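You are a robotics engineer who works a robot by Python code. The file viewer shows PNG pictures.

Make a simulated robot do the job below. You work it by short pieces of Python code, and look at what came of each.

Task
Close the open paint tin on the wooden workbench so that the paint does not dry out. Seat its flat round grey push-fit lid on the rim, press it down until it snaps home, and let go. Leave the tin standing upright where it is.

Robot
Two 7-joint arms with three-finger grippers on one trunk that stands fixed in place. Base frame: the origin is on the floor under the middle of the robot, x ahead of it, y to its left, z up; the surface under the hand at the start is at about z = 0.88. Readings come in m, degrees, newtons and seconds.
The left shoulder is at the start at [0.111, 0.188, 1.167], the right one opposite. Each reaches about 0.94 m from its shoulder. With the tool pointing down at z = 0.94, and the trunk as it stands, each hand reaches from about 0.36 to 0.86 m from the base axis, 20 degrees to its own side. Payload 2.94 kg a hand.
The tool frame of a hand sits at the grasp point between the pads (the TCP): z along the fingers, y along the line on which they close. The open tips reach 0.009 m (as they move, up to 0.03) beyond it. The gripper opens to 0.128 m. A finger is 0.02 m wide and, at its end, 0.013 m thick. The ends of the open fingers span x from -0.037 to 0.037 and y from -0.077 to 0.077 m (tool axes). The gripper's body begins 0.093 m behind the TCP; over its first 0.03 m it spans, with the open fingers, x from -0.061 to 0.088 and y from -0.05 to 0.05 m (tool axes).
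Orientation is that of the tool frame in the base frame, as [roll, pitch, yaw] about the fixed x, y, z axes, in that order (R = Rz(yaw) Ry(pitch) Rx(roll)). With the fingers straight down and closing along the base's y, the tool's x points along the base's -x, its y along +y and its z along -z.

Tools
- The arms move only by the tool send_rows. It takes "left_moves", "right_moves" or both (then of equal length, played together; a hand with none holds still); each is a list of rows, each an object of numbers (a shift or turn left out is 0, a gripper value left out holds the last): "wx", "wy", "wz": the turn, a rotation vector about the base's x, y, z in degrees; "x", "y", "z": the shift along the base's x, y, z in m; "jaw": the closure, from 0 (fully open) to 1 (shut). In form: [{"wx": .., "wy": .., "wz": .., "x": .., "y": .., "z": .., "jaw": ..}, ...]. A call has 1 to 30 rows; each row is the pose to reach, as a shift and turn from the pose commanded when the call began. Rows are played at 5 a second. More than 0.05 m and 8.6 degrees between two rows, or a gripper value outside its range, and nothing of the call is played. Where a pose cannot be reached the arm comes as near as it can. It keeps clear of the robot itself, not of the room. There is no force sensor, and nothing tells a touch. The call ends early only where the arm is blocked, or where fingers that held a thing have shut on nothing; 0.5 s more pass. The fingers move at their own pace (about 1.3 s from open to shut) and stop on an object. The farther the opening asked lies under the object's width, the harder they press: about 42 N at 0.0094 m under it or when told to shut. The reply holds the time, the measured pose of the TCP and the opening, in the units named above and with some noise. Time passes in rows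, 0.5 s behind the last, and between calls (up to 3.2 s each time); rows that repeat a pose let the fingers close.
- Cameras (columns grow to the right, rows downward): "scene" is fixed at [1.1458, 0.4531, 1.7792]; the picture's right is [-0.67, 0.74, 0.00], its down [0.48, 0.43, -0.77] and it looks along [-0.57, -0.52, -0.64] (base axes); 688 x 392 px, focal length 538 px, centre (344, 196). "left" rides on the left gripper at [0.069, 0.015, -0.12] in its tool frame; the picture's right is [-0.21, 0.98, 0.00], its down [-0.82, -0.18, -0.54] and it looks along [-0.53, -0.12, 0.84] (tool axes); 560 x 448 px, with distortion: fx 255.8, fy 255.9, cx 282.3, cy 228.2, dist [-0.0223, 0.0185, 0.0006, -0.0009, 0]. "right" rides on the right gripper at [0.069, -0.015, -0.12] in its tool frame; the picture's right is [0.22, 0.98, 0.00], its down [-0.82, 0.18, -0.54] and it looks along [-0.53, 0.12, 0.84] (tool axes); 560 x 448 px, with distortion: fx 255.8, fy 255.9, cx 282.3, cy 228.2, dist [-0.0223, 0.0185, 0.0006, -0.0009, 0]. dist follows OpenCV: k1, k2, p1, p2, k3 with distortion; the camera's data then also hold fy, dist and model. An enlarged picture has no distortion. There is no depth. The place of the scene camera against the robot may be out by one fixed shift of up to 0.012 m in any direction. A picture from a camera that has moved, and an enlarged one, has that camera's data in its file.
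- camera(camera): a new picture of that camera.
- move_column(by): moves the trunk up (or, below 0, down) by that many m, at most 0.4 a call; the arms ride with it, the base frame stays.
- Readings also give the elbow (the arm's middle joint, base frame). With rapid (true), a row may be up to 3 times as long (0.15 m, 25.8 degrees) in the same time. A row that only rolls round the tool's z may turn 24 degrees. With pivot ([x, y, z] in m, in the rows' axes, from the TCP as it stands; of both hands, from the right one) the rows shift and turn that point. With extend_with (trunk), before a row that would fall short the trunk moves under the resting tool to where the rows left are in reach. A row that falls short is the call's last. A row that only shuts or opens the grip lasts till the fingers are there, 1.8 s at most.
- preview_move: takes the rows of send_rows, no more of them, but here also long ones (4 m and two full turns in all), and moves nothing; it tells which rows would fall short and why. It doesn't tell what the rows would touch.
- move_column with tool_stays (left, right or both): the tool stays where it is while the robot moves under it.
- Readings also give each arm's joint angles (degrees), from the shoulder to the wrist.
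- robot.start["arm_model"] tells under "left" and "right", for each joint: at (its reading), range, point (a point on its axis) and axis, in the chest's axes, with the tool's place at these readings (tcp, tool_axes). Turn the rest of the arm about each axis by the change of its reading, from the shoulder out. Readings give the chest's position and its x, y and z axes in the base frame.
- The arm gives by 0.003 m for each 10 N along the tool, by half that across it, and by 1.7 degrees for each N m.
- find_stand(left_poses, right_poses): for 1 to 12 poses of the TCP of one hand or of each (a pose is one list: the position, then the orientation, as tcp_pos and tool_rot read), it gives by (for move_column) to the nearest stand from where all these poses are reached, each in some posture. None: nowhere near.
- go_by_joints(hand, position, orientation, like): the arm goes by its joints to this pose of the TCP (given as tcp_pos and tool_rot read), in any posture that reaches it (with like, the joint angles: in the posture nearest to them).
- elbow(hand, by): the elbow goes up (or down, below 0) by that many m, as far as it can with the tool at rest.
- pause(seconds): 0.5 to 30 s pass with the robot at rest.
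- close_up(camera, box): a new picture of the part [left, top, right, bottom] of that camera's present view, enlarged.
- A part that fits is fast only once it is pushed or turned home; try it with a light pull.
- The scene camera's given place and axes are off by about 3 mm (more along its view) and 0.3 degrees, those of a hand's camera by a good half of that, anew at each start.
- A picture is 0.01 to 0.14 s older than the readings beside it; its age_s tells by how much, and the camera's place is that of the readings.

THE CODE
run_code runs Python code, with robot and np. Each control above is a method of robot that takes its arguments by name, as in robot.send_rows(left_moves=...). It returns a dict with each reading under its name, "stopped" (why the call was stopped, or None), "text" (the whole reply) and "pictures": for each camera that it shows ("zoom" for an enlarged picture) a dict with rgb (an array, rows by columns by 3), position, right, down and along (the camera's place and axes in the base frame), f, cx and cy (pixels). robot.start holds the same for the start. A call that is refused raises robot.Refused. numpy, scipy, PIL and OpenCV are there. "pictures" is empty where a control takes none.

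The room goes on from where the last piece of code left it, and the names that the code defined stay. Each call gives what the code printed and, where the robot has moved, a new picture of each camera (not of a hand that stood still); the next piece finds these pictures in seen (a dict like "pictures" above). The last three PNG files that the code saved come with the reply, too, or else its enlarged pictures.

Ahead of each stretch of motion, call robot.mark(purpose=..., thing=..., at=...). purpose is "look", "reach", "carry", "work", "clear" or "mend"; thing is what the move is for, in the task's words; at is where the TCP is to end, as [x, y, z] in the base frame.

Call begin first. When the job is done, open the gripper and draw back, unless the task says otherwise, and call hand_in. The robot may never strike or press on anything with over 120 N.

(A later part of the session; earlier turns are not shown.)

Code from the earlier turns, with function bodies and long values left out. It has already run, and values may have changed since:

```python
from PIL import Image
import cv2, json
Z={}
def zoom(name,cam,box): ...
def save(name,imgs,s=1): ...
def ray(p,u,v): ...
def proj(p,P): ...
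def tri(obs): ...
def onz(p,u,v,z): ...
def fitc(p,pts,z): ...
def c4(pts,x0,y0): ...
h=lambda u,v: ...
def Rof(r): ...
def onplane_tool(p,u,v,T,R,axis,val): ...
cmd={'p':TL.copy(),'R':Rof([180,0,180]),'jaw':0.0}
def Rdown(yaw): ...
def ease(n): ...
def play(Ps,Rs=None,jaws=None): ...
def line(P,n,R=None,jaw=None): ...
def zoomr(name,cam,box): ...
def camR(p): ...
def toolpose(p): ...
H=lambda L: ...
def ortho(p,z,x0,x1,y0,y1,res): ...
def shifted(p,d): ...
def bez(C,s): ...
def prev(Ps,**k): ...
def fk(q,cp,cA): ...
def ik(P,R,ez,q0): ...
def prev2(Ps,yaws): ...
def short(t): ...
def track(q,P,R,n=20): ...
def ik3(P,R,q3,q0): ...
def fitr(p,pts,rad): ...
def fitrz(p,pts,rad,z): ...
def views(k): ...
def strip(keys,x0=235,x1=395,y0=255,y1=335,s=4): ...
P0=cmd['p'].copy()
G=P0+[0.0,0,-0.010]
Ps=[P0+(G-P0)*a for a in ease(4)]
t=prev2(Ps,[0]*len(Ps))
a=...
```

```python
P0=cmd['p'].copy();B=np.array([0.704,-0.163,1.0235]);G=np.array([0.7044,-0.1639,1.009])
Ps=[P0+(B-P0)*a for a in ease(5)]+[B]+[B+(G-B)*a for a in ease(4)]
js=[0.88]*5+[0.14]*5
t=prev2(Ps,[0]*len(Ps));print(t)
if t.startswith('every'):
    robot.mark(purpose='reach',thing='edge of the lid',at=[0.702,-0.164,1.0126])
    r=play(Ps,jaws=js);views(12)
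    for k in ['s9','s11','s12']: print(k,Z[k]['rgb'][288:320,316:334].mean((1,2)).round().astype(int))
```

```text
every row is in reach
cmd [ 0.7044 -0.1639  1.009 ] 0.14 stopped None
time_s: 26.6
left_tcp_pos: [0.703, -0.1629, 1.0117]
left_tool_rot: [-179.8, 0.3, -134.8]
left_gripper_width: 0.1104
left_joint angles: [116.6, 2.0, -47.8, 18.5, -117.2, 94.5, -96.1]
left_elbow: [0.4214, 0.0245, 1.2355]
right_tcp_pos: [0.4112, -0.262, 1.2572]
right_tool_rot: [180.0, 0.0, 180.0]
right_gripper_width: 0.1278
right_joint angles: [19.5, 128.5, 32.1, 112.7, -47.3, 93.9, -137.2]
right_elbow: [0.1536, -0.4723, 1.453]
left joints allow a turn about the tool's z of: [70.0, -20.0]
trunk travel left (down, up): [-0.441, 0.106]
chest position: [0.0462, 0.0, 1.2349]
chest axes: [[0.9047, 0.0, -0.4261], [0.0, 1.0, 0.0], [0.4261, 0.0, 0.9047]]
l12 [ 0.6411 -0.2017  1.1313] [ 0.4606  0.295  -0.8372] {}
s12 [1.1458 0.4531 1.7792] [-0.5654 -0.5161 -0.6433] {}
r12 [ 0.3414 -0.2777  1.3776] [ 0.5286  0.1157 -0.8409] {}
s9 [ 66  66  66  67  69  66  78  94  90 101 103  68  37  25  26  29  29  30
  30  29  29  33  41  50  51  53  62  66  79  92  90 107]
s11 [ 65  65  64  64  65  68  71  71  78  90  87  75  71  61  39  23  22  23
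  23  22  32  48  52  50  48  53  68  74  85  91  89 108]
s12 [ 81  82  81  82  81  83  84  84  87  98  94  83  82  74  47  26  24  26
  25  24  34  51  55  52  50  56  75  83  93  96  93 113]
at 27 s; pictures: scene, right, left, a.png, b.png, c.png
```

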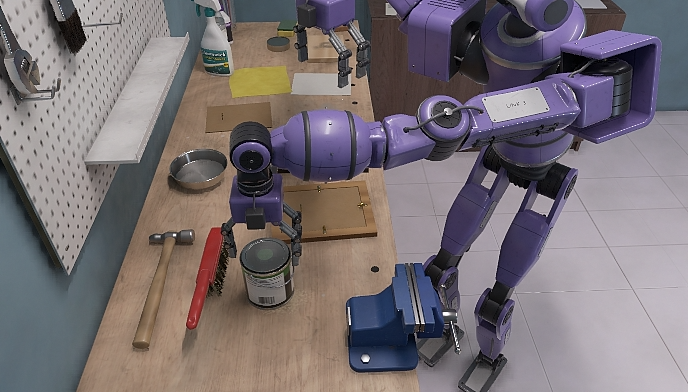

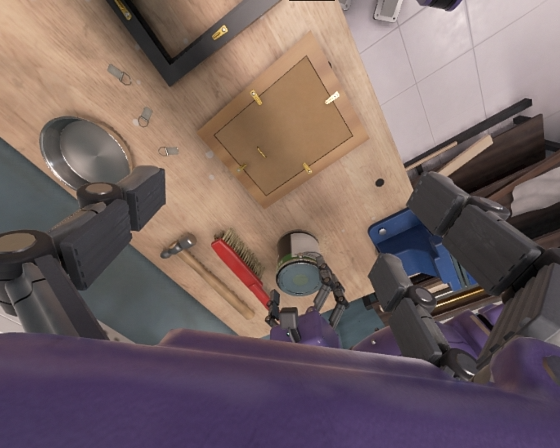

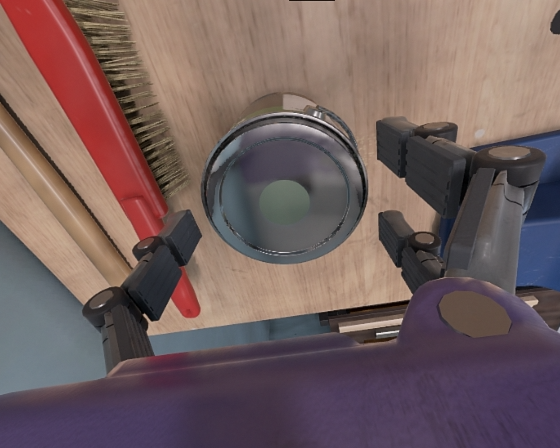

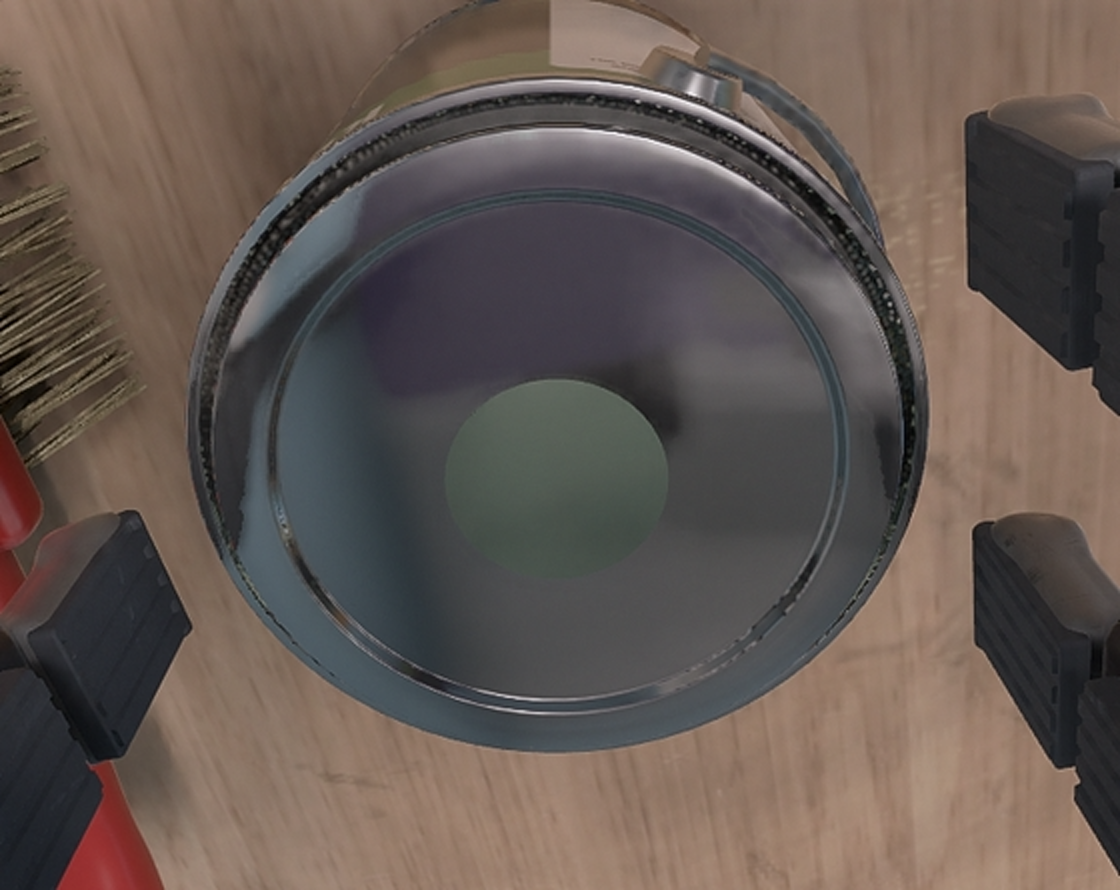

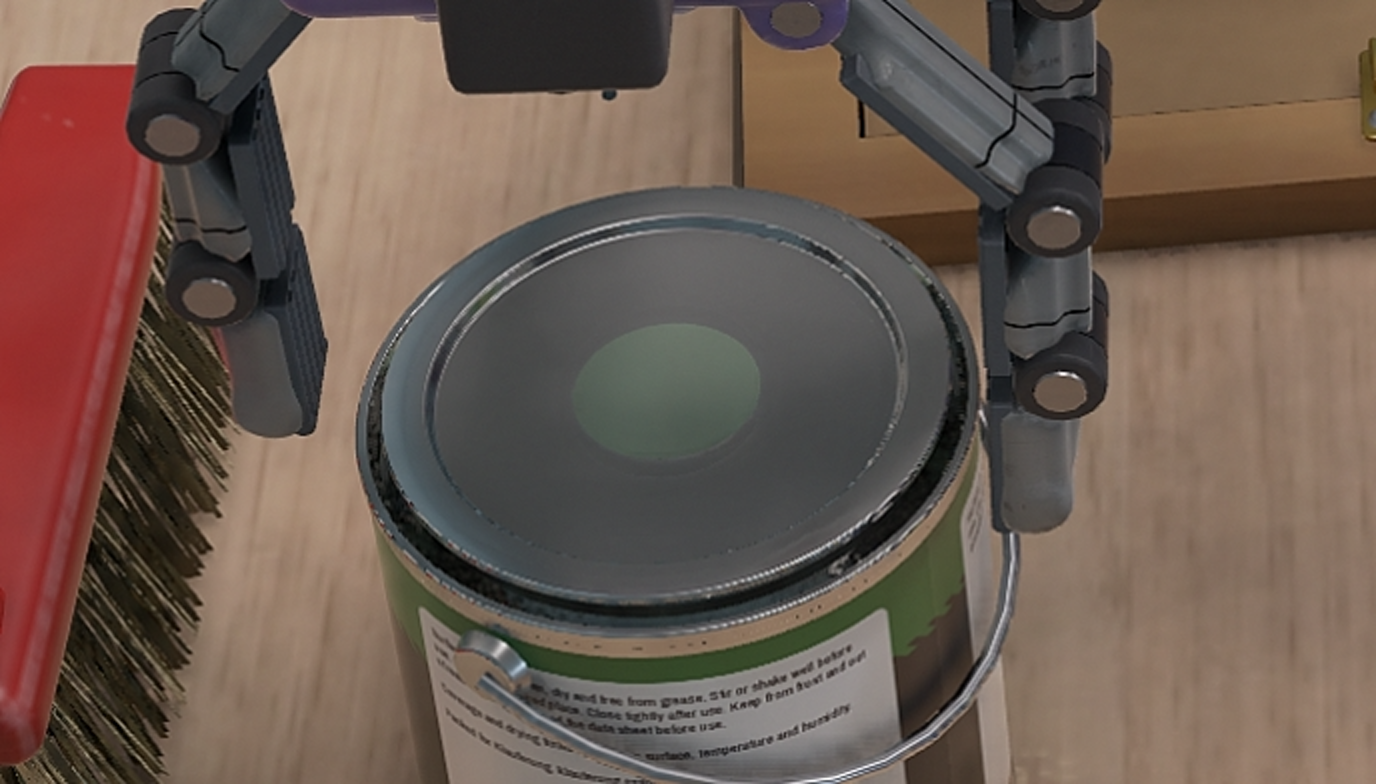

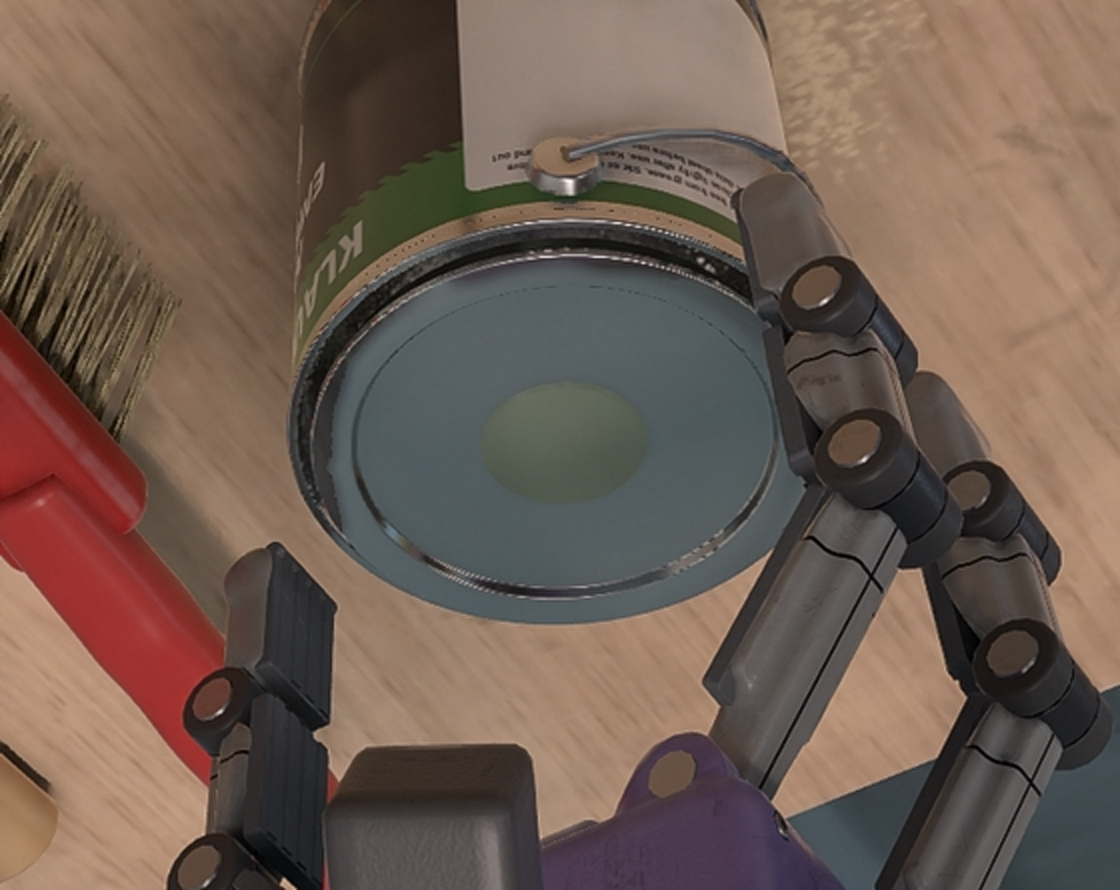

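```python
A=cmd['p']+[0.0004,-0.0004,0.0012]
Ps=[A,A,A+[0,0,0.001],A+[0,0,0.0022],A+[0,0,0.003]];js=[0.14,0.31,0.31,0.31,0.31]
t=prev2(Ps,[0]*len(Ps));print(t)
if t.startswith('every'):
    robot.mark(purpose='work',thing='lid',at=[0.703,-0.164,1.015])
    r=play(Ps,jaws=js);views(13)
    for k in ['s9','s12','s13']: print(k,Z[k]['rgb'][284:332,316:334].mean((1,2)).round().astype(int))
```

```text
every row is in reach
cmd [ 0.7048 -0.1643  1.0132] 0.31 stopped None
time_s: 28.4
left_tcp_pos: [0.7009, -0.1649, 1.0141]
left_tool_rot: [-179.9, 0.0, -134.8]
left_gripper_width: 0.0965
left_joint angles: [118.3, -0.5, -42.1, 12.4, -122.3, 93.9, -99.2]
left_elbow: [0.4132, 0.0106, 1.2478]
right_tcp_pos: [0.4112, -0.2621, 1.2571]
right_tool_rot: [180.0, 0.0, 180.0]
right_gripper_width: 0.1278
right_joint angles: [19.4, 128.5, 32.0, 112.8, -47.3, 93.9, -137.2]
right_elbow: [0.1492, -0.4742, 1.4508]
left joints allow a turn about the tool's z of: [20.0, 0.0]
trunk travel left (down, up): [-0.441, 0.106]
chest position: [0.046, -0.0001, 1.2353]
chest axes: [[0.905, 0.0, -0.4254], [0.0, 1.0, 0.0001], [0.4254, -0.0001, 0.905]]
l13 [ 0.6426 -0.202   1.1338] [ 0.4553  0.2912 -0.8414] {}
s13 [1.1458 0.4531 1.7792] [-0.5654 -0.5161 -0.6433] {}
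r13 [ 0.3414 -0.2778  1.3775] [ 0.5284  0.1159 -0.841 ] {}
s9 [ 67  66  66  66  66  66  66  67  69  66  78  94  90 101 103  68  37  25
  26  29  29  30  30  29  29  33  41  50  51  53  62  66  79  92  90 107
 112 108 110 104  95 107 111 113  98  51  45  51]
s12 [ 78  78  79  79  81  82  81  82  81  83  84  84  87  98  94  83  82  74
  47  26  24  26  25  24  34  51  55  52  50  56  75  83  93  96  93 113
 117 113 114 110 104 112 116 119 102  54  48  54]
s13 [ 79  79  79  79  81  82  82  82  82  84  85  86  88  98  97  84  83  77
  49  27  23  25  24  23  32  51  55  53  50  57  76  83  94  99  94 112
 118 114 115 111 103 113 116 119 104  55  49  55]
at 28 s; pictures: scene, left, a.png, b.png, c.png
```

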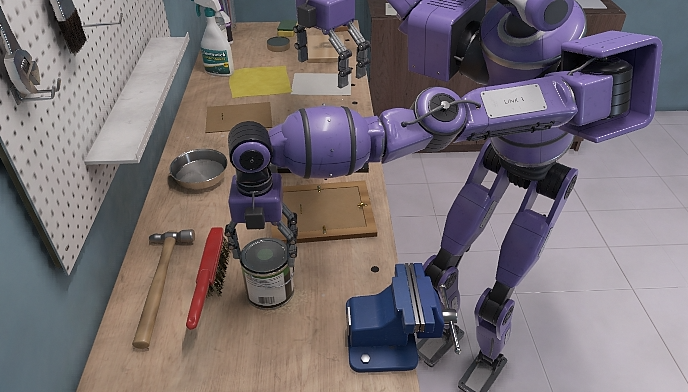

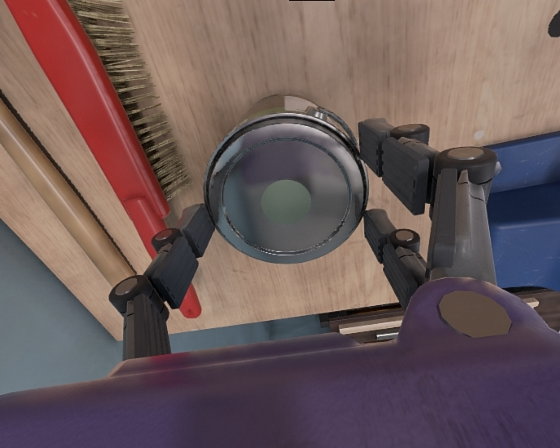

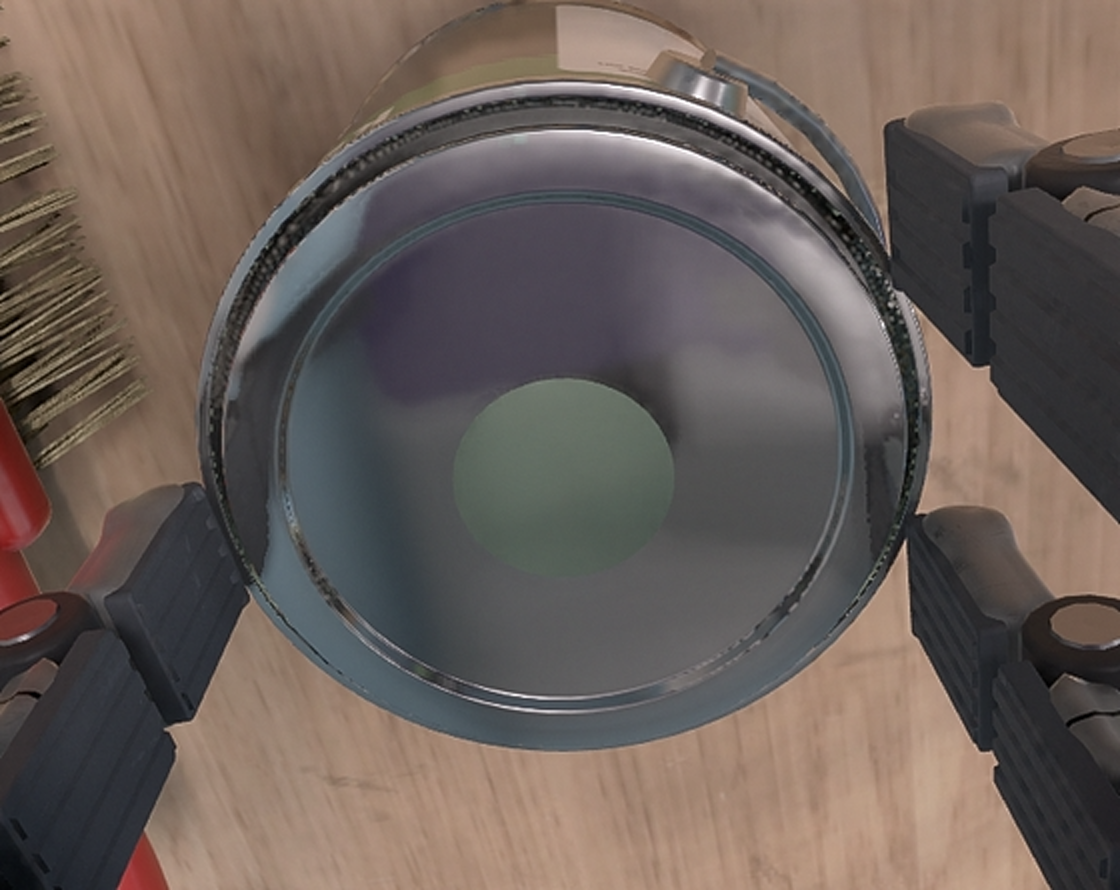

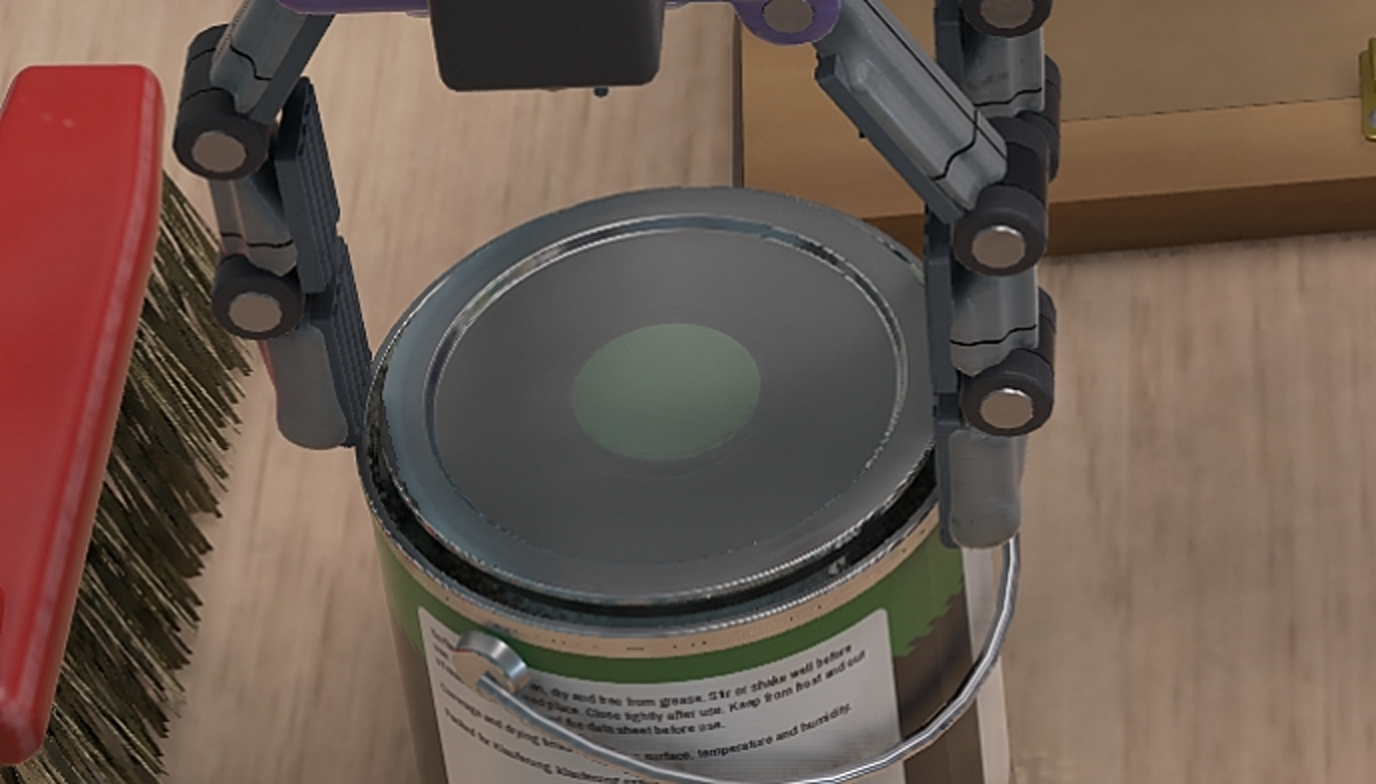

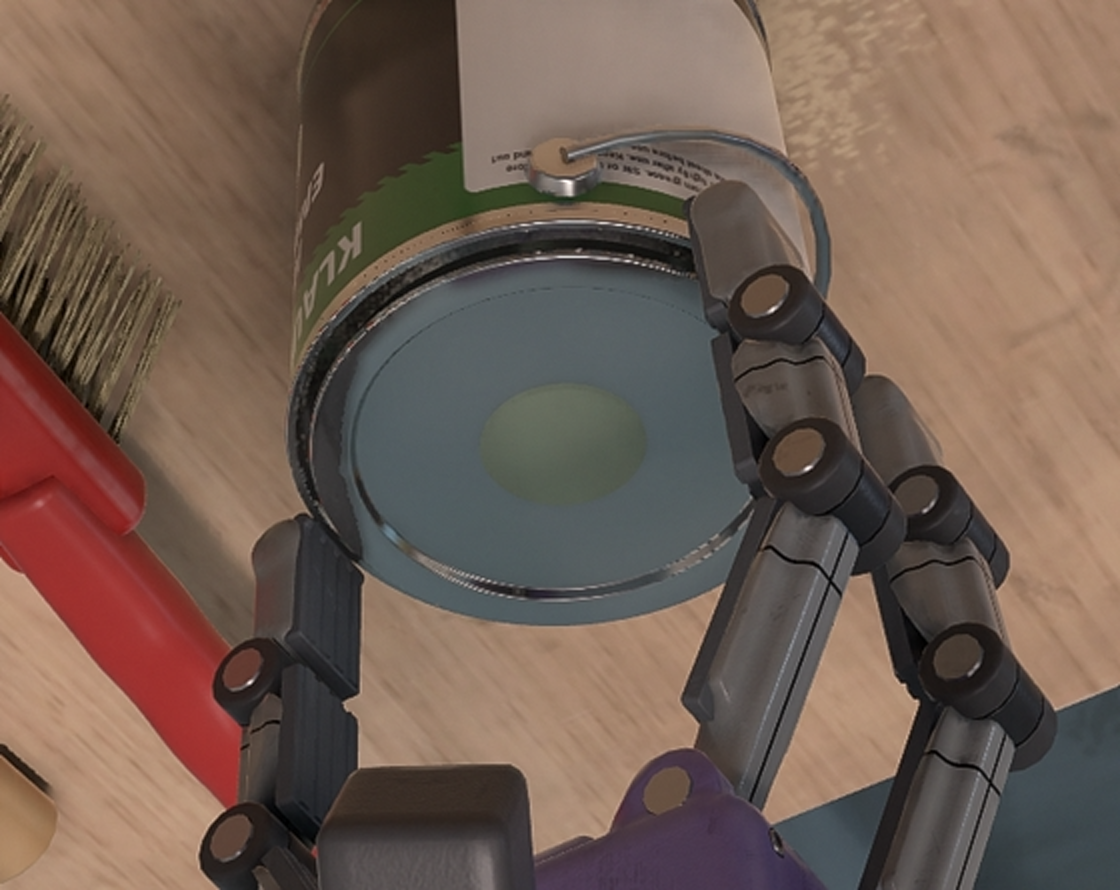

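```python
P0=cmd['p'].copy();G=np.array([0.55,-0.01,1.12])
Ps=[P0]+[bez([P0,P0+[-0.01,0.008,0.03],P0+[-0.07,0.06,0.07],G],a) for a in ease(10)];js=[0.0]*11
t=prev2(Ps,[0]*len(Ps));print(t)
if t.startswith('every'):
    robot.mark(purpose='clear',thing='lid',at=G.tolist())
    r=play(Ps,jaws=js)
    zoomr('s14','scene',[210,222,324,287]);zoomr('r14','right',[245,222,355,310]);zoomr('s14b','scene',[210,232,330,312])
    save('a.png',[Z['s14']['rgb']],2);save('b.png',[Z['r14']['rgb']],2);save('c.png',[Z['s_tin']['rgb'],Z['s14b']['rgb']])
    for k in ['s9','s12','s14']: print(k,Z[k]['rgb'][288:320,316:334].mean((1,2)).round().astype(int))
```

```text
every row is in reach
cmd [ 0.55 -0.01  1.12] 0.0 stopped None
time_s: 32.1
left_tcp_pos: [0.5469, -0.0111, 1.1221]
left_tool_rot: [-179.9, 0.0, -134.8]
left_gripper_width: 0.1281
left_joint angles: [114.7, 48.2, -63.6, 97.7, -81.8, 101.0, -58.5]
left_elbow: [0.4401, 0.3017, 1.2912]
right_tcp_pos: [0.4114, -0.262, 1.257]
right_tool_rot: [180.0, 0.0, -179.9]
right_gripper_width: 0.1278
right_joint angles: [19.6, 128.5, 32.1, 112.7, -47.3, 94.0, -137.2]
right_elbow: [0.1492, -0.4714, 1.4526]
left joints allow a turn about the tool's z of: [110.0, -110.0]
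trunk travel left (down, up): [-0.441, 0.106]
chest position: [0.0459, 0.0003, 1.2339]
chest axes: [[0.9042, 0.0001, -0.4271], [-0.0001, 1.0, 0.0001], [0.4271, -0.0001, 0.9042]]
s14 [1.1458 0.4531 1.7792] [-0.5654 -0.5161 -0.6433] {}
r14 [ 0.3416 -0.2778  1.3774] [ 0.5284  0.1163 -0.841 ] {}
s14b [1.1458 0.4531 1.7792] [-0.5654 -0.5161 -0.6433] {}
s9 [ 66  66  66  67  69  66  78  94  90 101 103  68  37  25  26  29  29  30
  30  29  29  33  41  50  51  53  62  66  79  92  90 107]
s12 [ 81  82  81  82  81  83  84  84  87  98  94  83  82  74  47  26  24  26
  25  24  34  51  55  52  50  56  75  83  93  96  93 113]
s14 [109 111 112 114 116 118 120 122 124 126 123 143 151 100  70  69  56  40
  28  26  27  25  26  37  49  50  47  46  71 104 130 149]
at 32 s; pictures: scene, left, a.png, b.png, c.png
```

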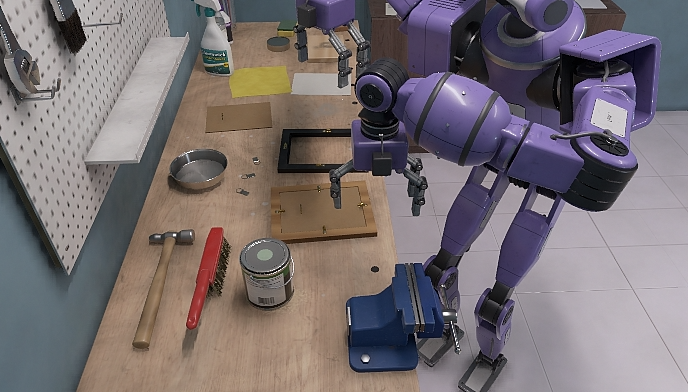

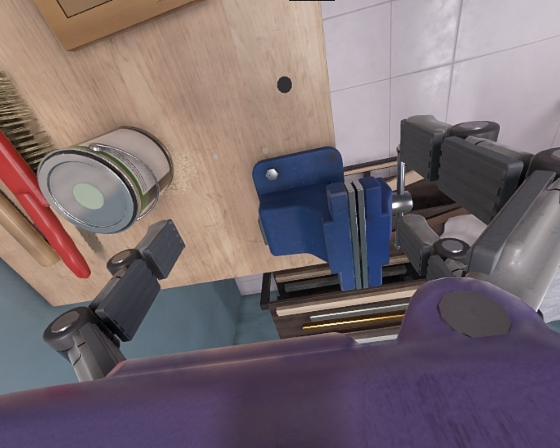

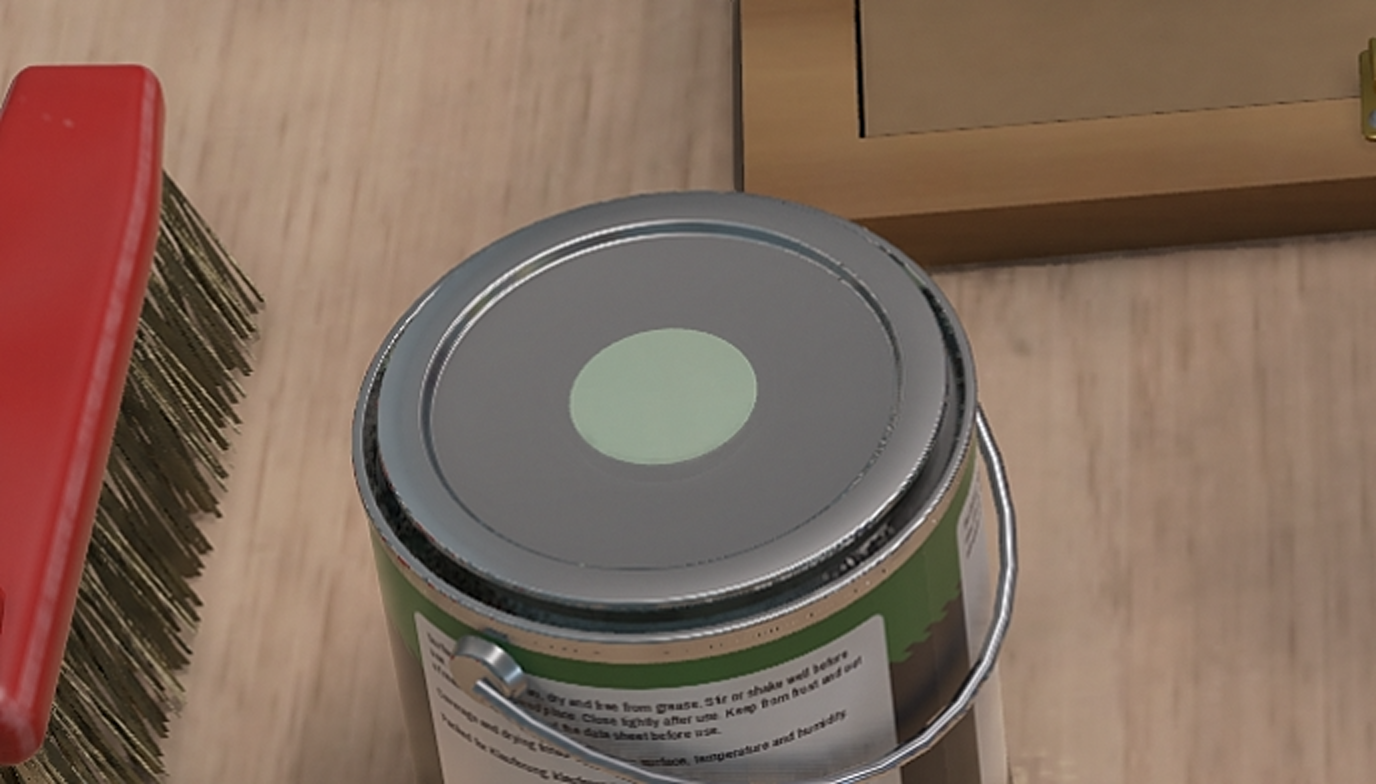

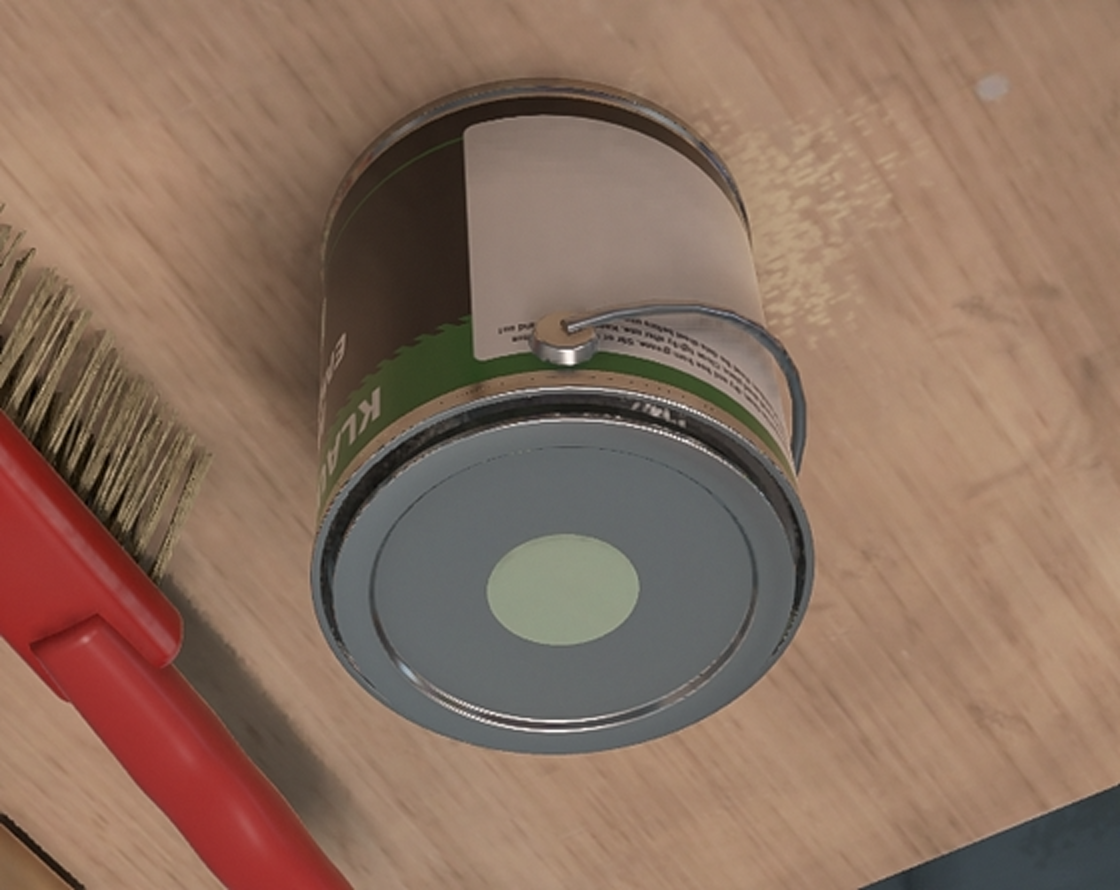

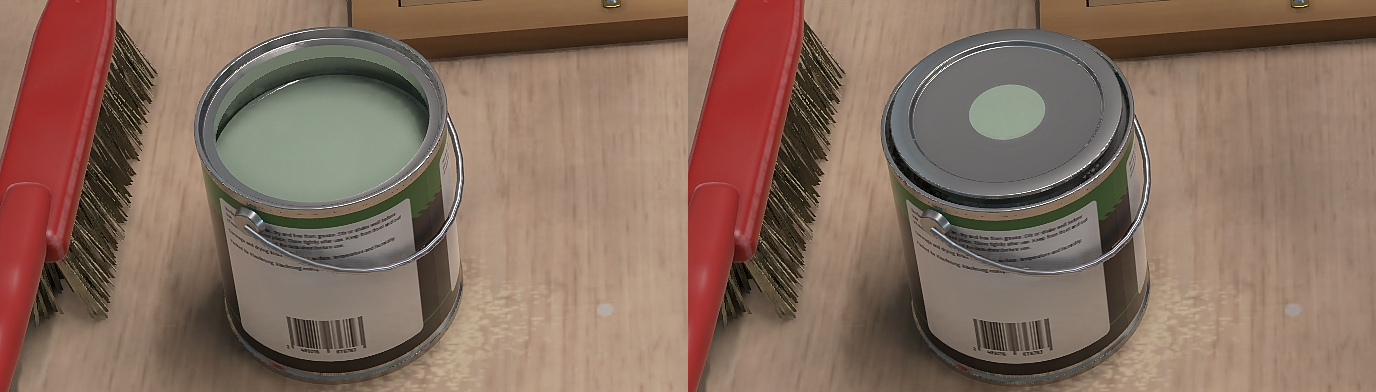

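```python
def shift(a,b,box):
    x0,y0,x1,y1=box
    def g(k):
        im=Z[k]['rgb'].astype(np.float32);c=im[...,1]/(im.sum(2)+1);return cv2.GaussianBlur(c,(0,0),1)[y0:y1,x0:x1].copy()
    w=np.eye(2,3,dtype=np.float32);_,w=cv2.findTransformECC(g(a),g(b),w,cv2.MOTION_TRANSLATION);return w[:,2]
for a,b in [('s8','s12'),('s12','s13'),('s12','s14')]:
    print(a,b,'lid',shift(a,b,(272,148,395,245)),'tin',shift(a,b,(185,325,480,350)))
zoomr('l14','left',[20,115,190,250]);save('a.png',[Z['l14']['rgb']],2)
```

```text
s8 s12 lid [-1.3967  2.4473] tin [-0.2281 -0.0046]
s12 s13 lid [-0.1722  0.0434] tin [-0.3215  0.0439]
s12 s14 lid [-1.7147  2.4471] tin [-1.9516  2.8965]
l14 [ 0.4883 -0.0499  1.2431] [ 0.456   0.2915 -0.8408] {}
at 32 s; pictures: a.png
```

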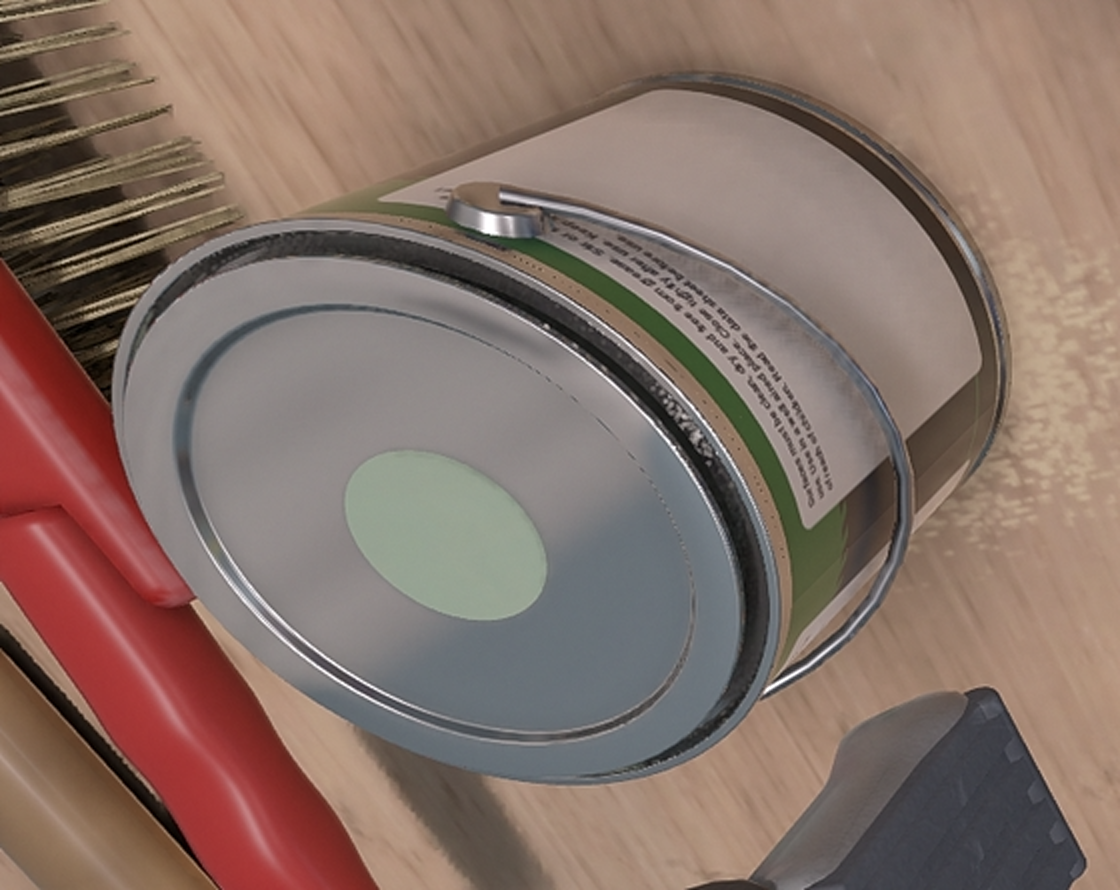

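Request:
hand_in()

```text
Handed in.
```

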